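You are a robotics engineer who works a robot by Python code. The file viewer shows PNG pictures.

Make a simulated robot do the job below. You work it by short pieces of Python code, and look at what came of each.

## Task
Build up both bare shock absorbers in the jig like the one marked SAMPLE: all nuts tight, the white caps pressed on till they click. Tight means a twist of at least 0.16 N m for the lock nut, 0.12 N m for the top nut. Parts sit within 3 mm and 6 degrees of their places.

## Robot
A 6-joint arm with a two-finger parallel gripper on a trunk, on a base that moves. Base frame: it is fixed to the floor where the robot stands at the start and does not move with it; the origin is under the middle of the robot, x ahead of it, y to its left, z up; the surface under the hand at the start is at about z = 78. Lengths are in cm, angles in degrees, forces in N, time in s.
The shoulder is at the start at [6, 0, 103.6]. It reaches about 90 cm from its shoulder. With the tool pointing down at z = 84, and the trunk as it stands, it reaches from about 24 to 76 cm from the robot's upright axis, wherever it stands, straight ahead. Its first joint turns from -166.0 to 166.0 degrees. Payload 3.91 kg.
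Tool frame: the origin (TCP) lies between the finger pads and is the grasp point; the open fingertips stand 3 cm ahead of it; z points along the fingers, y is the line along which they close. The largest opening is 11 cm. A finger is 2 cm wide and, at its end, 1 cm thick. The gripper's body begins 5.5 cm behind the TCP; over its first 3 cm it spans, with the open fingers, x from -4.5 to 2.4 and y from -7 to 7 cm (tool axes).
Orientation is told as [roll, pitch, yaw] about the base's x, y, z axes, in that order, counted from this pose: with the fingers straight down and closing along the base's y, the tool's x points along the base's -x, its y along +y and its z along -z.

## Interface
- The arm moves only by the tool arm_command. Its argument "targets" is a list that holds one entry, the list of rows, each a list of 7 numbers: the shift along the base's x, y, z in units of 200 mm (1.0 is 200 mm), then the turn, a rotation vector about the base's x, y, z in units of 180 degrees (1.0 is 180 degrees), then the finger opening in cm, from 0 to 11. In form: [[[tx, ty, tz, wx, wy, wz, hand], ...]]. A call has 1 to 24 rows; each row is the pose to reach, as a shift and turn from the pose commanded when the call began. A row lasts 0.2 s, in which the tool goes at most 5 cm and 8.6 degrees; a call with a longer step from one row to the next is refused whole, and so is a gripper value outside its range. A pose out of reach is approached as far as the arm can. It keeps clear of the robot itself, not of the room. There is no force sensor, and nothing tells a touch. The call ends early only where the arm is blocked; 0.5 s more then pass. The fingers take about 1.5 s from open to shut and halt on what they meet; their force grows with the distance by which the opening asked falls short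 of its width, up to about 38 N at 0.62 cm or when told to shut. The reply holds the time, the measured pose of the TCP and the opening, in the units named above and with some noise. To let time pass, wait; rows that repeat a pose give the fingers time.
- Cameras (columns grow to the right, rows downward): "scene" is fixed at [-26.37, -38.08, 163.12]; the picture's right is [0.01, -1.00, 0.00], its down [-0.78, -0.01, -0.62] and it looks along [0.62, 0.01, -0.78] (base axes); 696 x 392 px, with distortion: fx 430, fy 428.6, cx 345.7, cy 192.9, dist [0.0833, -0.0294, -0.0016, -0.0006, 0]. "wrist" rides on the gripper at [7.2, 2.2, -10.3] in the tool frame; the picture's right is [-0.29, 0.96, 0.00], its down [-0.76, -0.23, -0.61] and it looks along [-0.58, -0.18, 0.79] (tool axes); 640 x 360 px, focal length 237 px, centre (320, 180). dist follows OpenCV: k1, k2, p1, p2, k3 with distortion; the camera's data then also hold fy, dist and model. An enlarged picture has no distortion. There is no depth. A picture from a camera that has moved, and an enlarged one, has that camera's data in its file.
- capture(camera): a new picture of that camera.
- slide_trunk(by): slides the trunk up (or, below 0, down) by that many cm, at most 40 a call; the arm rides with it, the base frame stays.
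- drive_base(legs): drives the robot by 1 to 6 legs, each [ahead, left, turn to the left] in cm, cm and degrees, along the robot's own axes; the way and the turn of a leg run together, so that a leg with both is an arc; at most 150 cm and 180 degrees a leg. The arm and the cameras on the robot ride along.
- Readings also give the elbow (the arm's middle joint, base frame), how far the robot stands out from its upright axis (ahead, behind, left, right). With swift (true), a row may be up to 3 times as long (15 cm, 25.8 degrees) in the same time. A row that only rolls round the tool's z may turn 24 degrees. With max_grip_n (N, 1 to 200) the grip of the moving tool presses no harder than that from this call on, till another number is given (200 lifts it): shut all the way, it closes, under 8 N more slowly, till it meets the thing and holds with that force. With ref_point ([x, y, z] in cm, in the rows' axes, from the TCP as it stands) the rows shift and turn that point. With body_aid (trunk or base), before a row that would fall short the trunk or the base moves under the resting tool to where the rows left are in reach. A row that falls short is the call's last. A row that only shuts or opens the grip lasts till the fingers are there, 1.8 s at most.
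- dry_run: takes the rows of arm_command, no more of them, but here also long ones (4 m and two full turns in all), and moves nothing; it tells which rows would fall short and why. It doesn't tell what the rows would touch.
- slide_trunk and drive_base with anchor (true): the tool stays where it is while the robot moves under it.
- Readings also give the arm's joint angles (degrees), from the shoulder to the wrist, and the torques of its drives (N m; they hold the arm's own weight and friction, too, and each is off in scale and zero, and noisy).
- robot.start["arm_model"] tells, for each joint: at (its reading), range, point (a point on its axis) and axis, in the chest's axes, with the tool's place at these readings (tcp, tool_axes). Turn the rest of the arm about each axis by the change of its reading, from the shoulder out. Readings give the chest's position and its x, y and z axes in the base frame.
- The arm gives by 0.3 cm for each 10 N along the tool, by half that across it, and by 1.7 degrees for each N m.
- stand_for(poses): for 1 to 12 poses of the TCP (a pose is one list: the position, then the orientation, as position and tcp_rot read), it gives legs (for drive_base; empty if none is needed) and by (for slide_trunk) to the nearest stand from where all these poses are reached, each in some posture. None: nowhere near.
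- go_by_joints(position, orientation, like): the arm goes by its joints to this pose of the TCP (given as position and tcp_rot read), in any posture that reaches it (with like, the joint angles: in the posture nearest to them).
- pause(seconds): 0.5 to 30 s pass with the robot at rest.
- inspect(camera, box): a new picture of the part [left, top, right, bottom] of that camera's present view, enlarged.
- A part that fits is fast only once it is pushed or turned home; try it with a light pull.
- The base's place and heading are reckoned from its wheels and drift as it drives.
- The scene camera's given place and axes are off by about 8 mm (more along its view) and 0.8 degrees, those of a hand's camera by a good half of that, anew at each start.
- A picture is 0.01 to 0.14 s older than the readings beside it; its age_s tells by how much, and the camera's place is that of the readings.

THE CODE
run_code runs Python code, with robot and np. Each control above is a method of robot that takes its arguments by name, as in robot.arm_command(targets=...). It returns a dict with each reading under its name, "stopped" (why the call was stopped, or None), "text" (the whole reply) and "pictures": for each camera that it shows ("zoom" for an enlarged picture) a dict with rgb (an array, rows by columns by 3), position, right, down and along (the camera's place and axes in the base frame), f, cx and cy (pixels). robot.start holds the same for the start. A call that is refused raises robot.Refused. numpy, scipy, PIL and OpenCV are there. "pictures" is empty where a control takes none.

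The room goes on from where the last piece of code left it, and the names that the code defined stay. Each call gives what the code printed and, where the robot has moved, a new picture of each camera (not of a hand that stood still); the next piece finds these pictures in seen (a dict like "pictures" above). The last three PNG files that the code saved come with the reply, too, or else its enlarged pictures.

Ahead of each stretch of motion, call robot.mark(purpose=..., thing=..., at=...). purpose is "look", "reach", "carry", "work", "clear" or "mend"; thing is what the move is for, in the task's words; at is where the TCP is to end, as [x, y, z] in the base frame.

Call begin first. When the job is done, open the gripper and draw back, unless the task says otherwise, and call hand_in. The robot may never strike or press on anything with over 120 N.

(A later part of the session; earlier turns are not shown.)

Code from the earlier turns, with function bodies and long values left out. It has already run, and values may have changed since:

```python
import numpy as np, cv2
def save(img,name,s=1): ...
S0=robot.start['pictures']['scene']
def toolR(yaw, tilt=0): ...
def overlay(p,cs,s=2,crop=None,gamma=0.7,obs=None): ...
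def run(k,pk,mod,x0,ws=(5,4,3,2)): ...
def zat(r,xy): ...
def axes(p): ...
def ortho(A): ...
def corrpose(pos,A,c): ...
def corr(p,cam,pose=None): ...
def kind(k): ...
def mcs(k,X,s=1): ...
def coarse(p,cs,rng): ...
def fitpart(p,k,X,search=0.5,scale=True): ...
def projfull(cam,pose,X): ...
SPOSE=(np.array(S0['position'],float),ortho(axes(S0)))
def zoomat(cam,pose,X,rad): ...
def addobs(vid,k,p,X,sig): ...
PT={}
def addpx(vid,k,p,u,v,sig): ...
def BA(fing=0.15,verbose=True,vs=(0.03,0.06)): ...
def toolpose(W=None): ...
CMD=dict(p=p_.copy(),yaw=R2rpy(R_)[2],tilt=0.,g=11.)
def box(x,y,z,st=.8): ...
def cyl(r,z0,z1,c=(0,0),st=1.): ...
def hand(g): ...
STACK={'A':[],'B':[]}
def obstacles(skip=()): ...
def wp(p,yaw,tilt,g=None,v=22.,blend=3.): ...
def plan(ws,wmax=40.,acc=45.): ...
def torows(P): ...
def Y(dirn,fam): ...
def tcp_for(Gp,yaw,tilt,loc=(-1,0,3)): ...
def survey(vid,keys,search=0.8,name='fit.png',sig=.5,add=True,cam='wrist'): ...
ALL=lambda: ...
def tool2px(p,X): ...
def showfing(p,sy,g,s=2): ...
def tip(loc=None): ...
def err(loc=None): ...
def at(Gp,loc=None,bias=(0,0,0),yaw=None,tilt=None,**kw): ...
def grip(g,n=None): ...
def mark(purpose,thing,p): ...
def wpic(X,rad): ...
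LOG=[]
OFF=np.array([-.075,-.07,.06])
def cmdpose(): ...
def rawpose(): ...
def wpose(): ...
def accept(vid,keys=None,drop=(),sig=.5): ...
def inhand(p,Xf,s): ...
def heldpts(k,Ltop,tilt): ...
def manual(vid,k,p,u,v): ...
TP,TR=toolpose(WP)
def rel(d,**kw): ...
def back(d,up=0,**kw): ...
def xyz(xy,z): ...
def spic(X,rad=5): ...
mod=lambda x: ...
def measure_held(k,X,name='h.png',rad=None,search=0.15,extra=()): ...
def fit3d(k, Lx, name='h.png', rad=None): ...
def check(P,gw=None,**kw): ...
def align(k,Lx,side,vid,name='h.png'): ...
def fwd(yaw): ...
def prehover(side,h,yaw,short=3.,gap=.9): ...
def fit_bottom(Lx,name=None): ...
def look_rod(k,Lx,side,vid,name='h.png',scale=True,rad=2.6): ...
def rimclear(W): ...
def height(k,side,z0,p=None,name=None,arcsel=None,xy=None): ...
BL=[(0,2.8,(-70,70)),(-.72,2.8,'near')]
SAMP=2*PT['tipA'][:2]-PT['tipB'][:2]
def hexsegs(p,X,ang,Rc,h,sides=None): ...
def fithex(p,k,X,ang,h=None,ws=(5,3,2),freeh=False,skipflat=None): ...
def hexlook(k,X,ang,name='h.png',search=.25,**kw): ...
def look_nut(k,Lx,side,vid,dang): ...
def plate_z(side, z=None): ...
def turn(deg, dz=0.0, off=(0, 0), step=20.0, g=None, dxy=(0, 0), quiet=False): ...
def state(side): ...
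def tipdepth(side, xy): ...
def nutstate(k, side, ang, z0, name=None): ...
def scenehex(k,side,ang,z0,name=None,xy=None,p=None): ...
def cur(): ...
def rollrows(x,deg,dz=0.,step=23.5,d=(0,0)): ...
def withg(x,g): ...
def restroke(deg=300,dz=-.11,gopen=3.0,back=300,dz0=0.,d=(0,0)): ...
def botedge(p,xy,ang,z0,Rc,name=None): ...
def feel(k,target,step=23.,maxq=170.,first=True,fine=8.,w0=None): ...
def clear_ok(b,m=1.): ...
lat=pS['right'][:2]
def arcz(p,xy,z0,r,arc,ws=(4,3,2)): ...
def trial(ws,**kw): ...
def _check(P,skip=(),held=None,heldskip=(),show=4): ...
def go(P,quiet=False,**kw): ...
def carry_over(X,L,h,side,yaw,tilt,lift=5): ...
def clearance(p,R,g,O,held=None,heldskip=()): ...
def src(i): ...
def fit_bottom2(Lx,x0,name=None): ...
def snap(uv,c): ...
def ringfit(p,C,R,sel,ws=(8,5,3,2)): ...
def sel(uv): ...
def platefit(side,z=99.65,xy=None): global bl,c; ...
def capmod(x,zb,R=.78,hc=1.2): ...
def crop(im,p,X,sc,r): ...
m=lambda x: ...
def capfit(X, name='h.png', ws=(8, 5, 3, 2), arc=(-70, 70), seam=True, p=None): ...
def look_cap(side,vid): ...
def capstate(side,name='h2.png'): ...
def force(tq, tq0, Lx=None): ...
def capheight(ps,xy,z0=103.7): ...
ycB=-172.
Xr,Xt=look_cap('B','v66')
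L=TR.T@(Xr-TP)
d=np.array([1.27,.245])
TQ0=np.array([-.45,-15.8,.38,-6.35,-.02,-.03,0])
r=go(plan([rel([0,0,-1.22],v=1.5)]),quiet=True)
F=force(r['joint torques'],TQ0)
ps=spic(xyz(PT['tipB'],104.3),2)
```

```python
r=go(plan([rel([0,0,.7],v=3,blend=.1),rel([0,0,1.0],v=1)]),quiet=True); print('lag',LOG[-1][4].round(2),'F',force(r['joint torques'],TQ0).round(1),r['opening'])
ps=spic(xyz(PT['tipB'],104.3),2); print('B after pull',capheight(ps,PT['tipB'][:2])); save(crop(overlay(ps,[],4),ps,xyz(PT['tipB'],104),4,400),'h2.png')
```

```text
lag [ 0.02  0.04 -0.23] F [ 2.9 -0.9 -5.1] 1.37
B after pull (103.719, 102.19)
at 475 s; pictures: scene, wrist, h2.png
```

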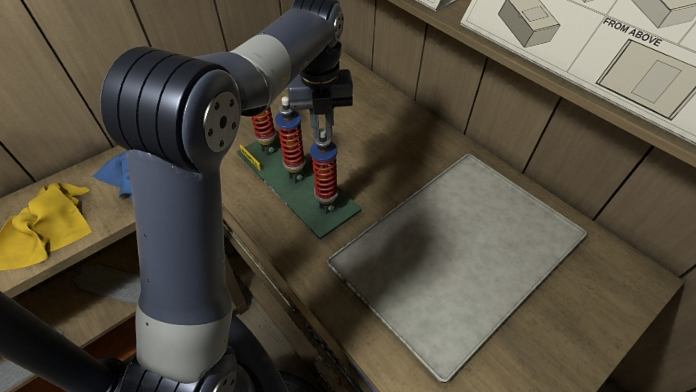

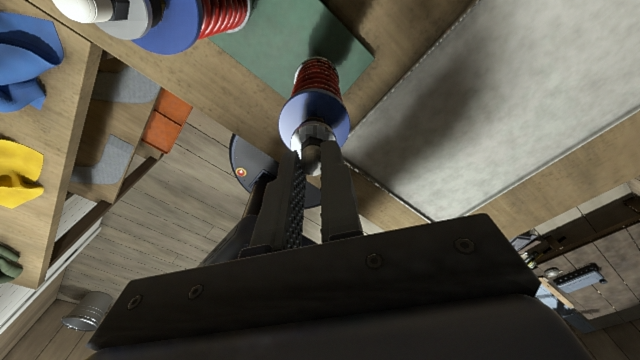

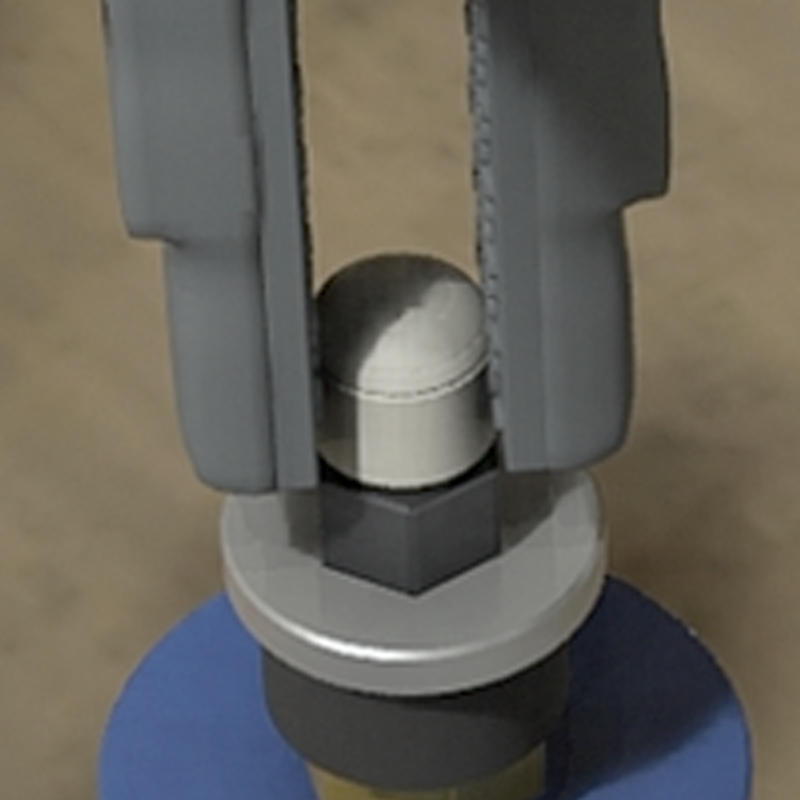

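```python
STACK['B']=[(2.8,99.72),(1.6,102.5),(.8,105.35)]
end=CMD['p']+[-1,-5,14]
mark('clear','white cap',end); grip(3.0)
P,ok,b=trial([rel([0,0,6],g=5,v=14,blend=3),wp(end,CMD['yaw'],0,g=8,v=16)],show=4)
if ok and clear_ok(b,.4): go(P)
for nm,xy in (('B',PT['tipB'][:2]),('A',PT['tipA'][:2])):
    ps=spic(xyz(xy,103),2); print(nm,'cap, washer',capheight(ps,xy)); height('blue',nm,99.7,p=ps,arcsel=BL,xy=xy)
r=robot.inspect(camera='scene',box=[205,60,395,245])['pictures']['zoom']; save(overlay(corr(r,'scene',SPOSE),[],2),'h.png')
r=robot.inspect(camera='scene',box=[235,145,365,225])['pictures']['zoom']; save(overlay(corr(r,'scene',SPOSE),[],2),'h1.png')
Sn=robot.capture(camera='scene')['pictures']['scene']; save(np.hstack([S0['rgb'],Sn['rgb']]),'h2.png')
```

```text
t 475.5 tcp [ 35.923 -32.364 107.241] err [-0.064 -0.07   0.025] rot err [-0.07 -0.02 -0.05] open 2.98 q [-30.5, 30.5, 0.0, 69.2, 0.1, 80.1, 153.3] tq [-0.52, -14.89, 0.42, -6.92, -0.01, 0.1, -0.02] chest z 103.59
8 rows; ik ok True q end [-25.  31.   0.  45.  -0. 104. 147.] min j4 45.0 min j6 80.0 j7 147.0 153.0 max dq 5.0
  clear: [('fing/stackB', 0.8), ('fing/rodB', 1.1), ('body/stackB', 8.1), ('body/rodB', 8.7)]
t 478.1 tcp [ 34.898 -37.429 121.208] err [-0.089 -0.135 -0.008] rot err [-0.02  0.02  0.06] open 7.94 q [-24.6, 31.1, 0.0, 44.6, 0.0, 104.2, 147.3] tq [-0.16, -15.54, 0.38, -6.98, -0.01, 0.11, -0.04] chest z 103.59
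B cap, washer (103.731, 102.201)
blue B z [99.73  0.03] 0.19
A cap, washer (103.719, 102.1)
blue A z [99.61  0.04] 0.21
at 478 s; pictures: scene, wrist, h.png, h1.png, h2.png
```

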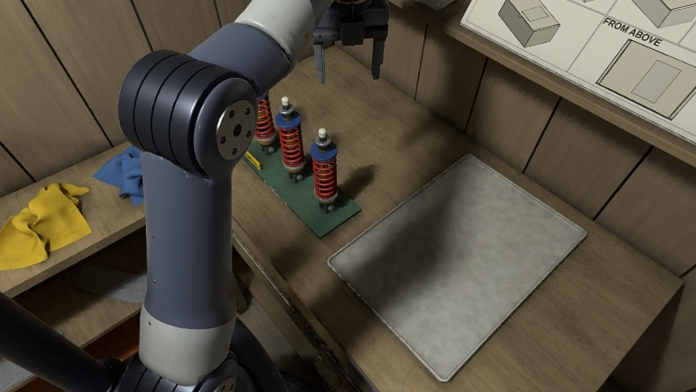

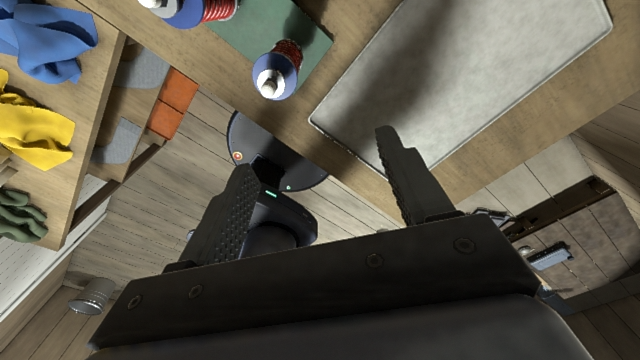

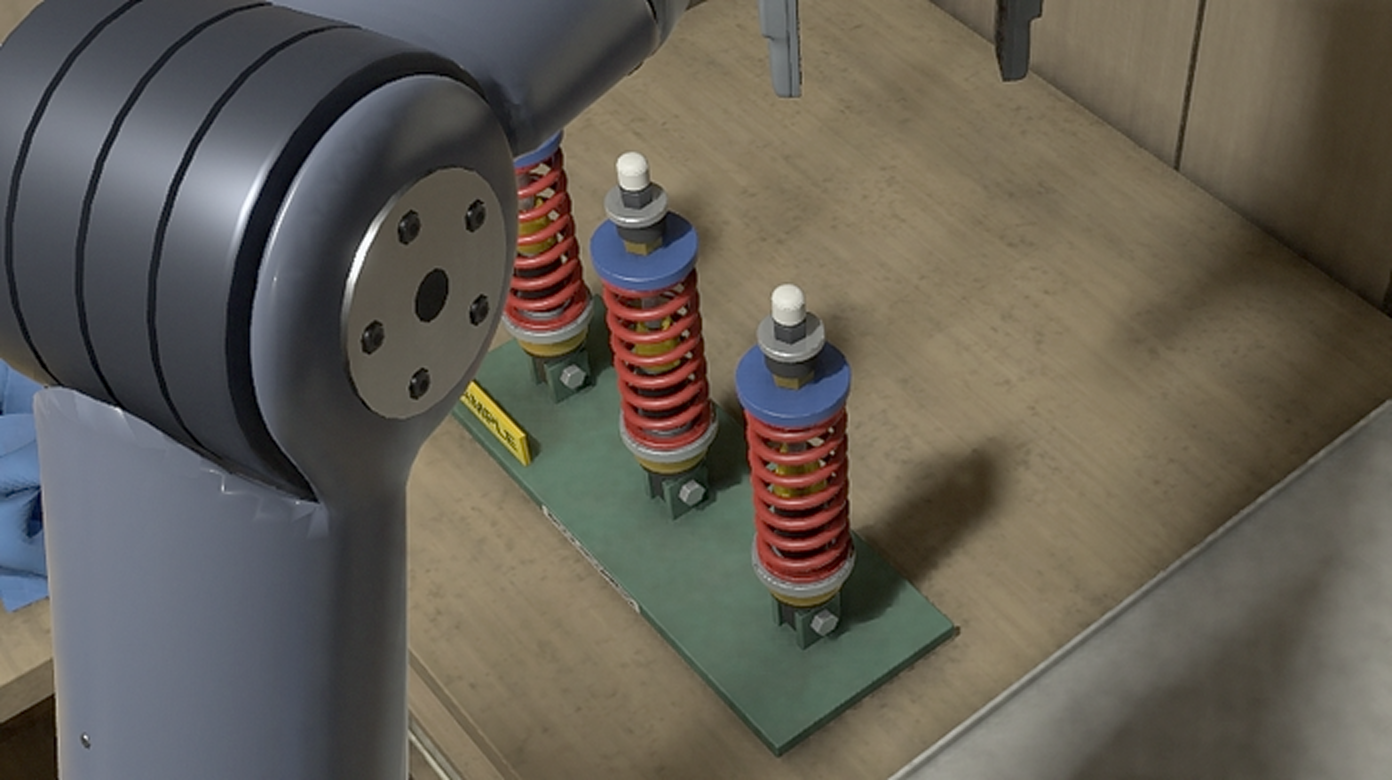

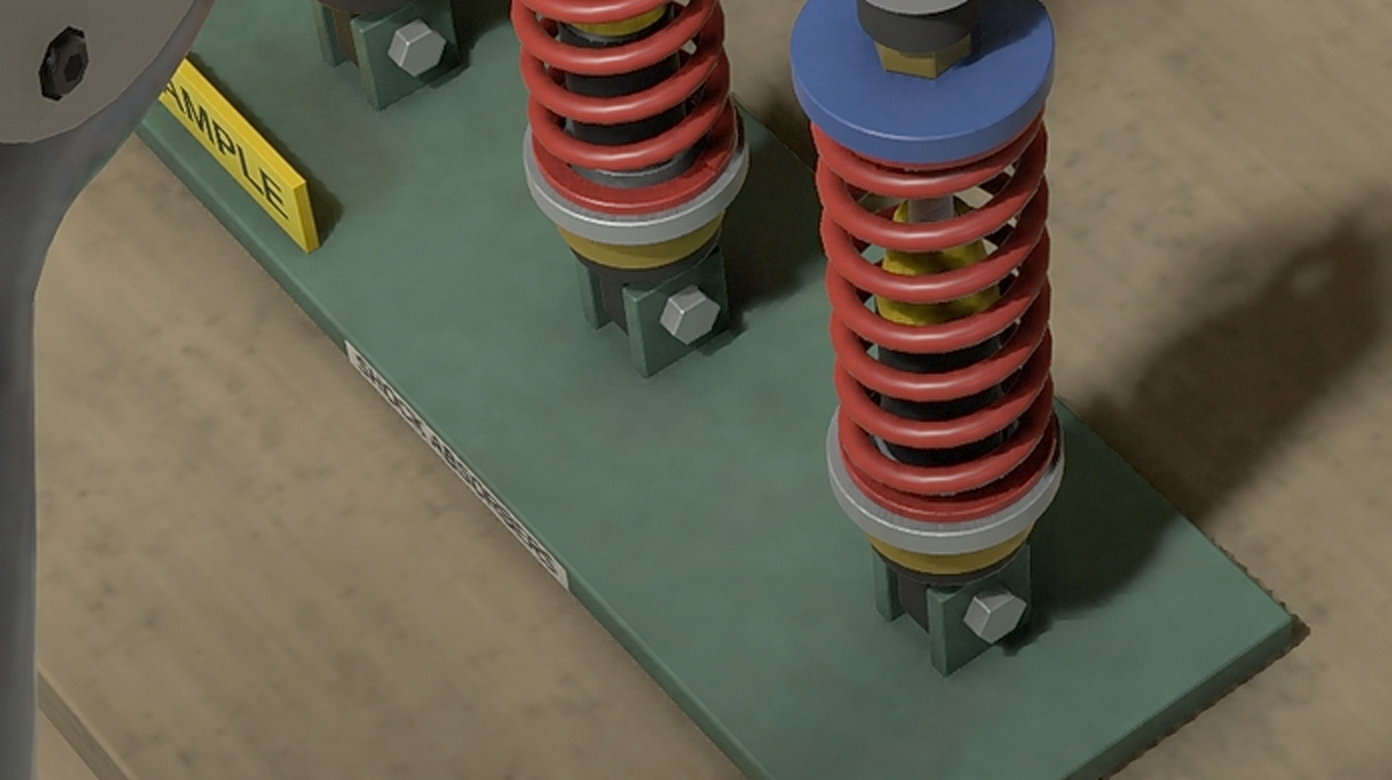

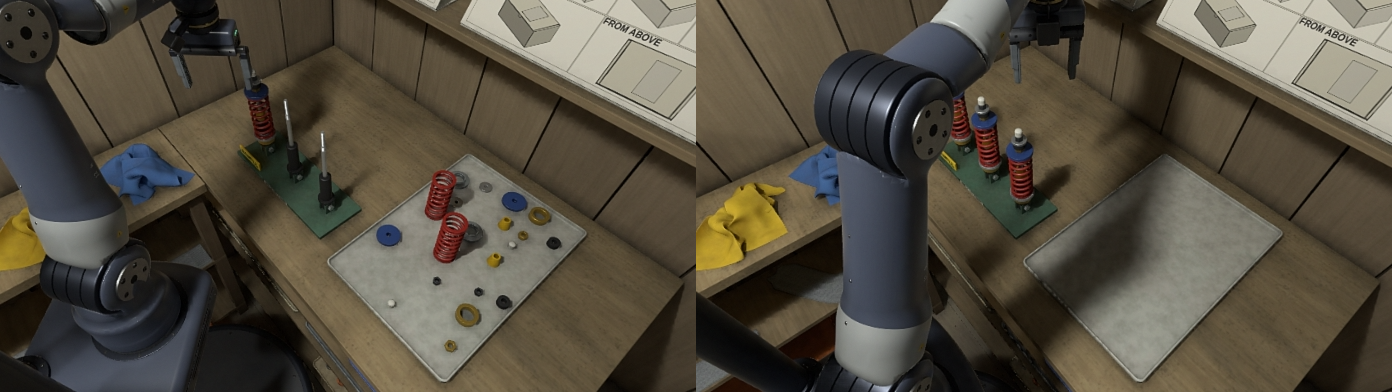

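```python
ims=[]
for nm,xy in (('S',SAMP),('A',PT['tipA'][:2]),('B',PT['tipB'][:2])):
    ps=spic(xyz(xy,87),2); xy=xy+(0 if nm=='S' else .03)*lat
    zs=[arcz(ps,xy,z0,r,arc,ws=(5,3,2)) for z0,r,arc in ((84.05,2.17,(-40,40)),(85.65,2.8,(-50,50)),(86.4,2.55,(-35,35)),(91.6,1.4,(-35,35)))]
    print(nm,'ring bottom, seat bottom, spring bottom, bump bottom',zs)
    ims.append(crop(overlay(ps,[((*xy,z),r,(-40,40)) for z,r in zip(zs,(2.17,2.8,2.55,1.4))],2,gamma=.6),ps,xyz(xy,88),2,230))
save(np.hstack(ims),'h.png')
```

```text
S ring bottom, seat bottom, spring bottom, bump bottom [83.992, 85.634, 86.216, 91.39]
A ring bottom, seat bottom, spring bottom, bump bottom [84.085, 85.67, 86.212, 91.608]
B ring bottom, seat bottom, spring bottom, bump bottom [83.981, 85.569, 86.45, 91.734]
at 478 s; pictures: h.png
```

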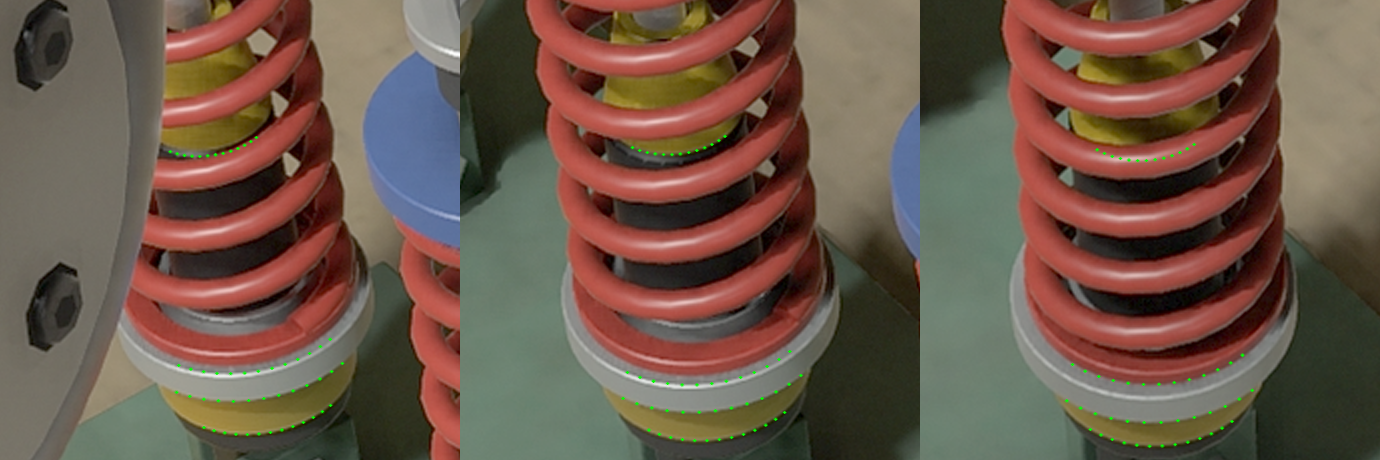

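Request:
hand_in()

```text
Handed in.
```

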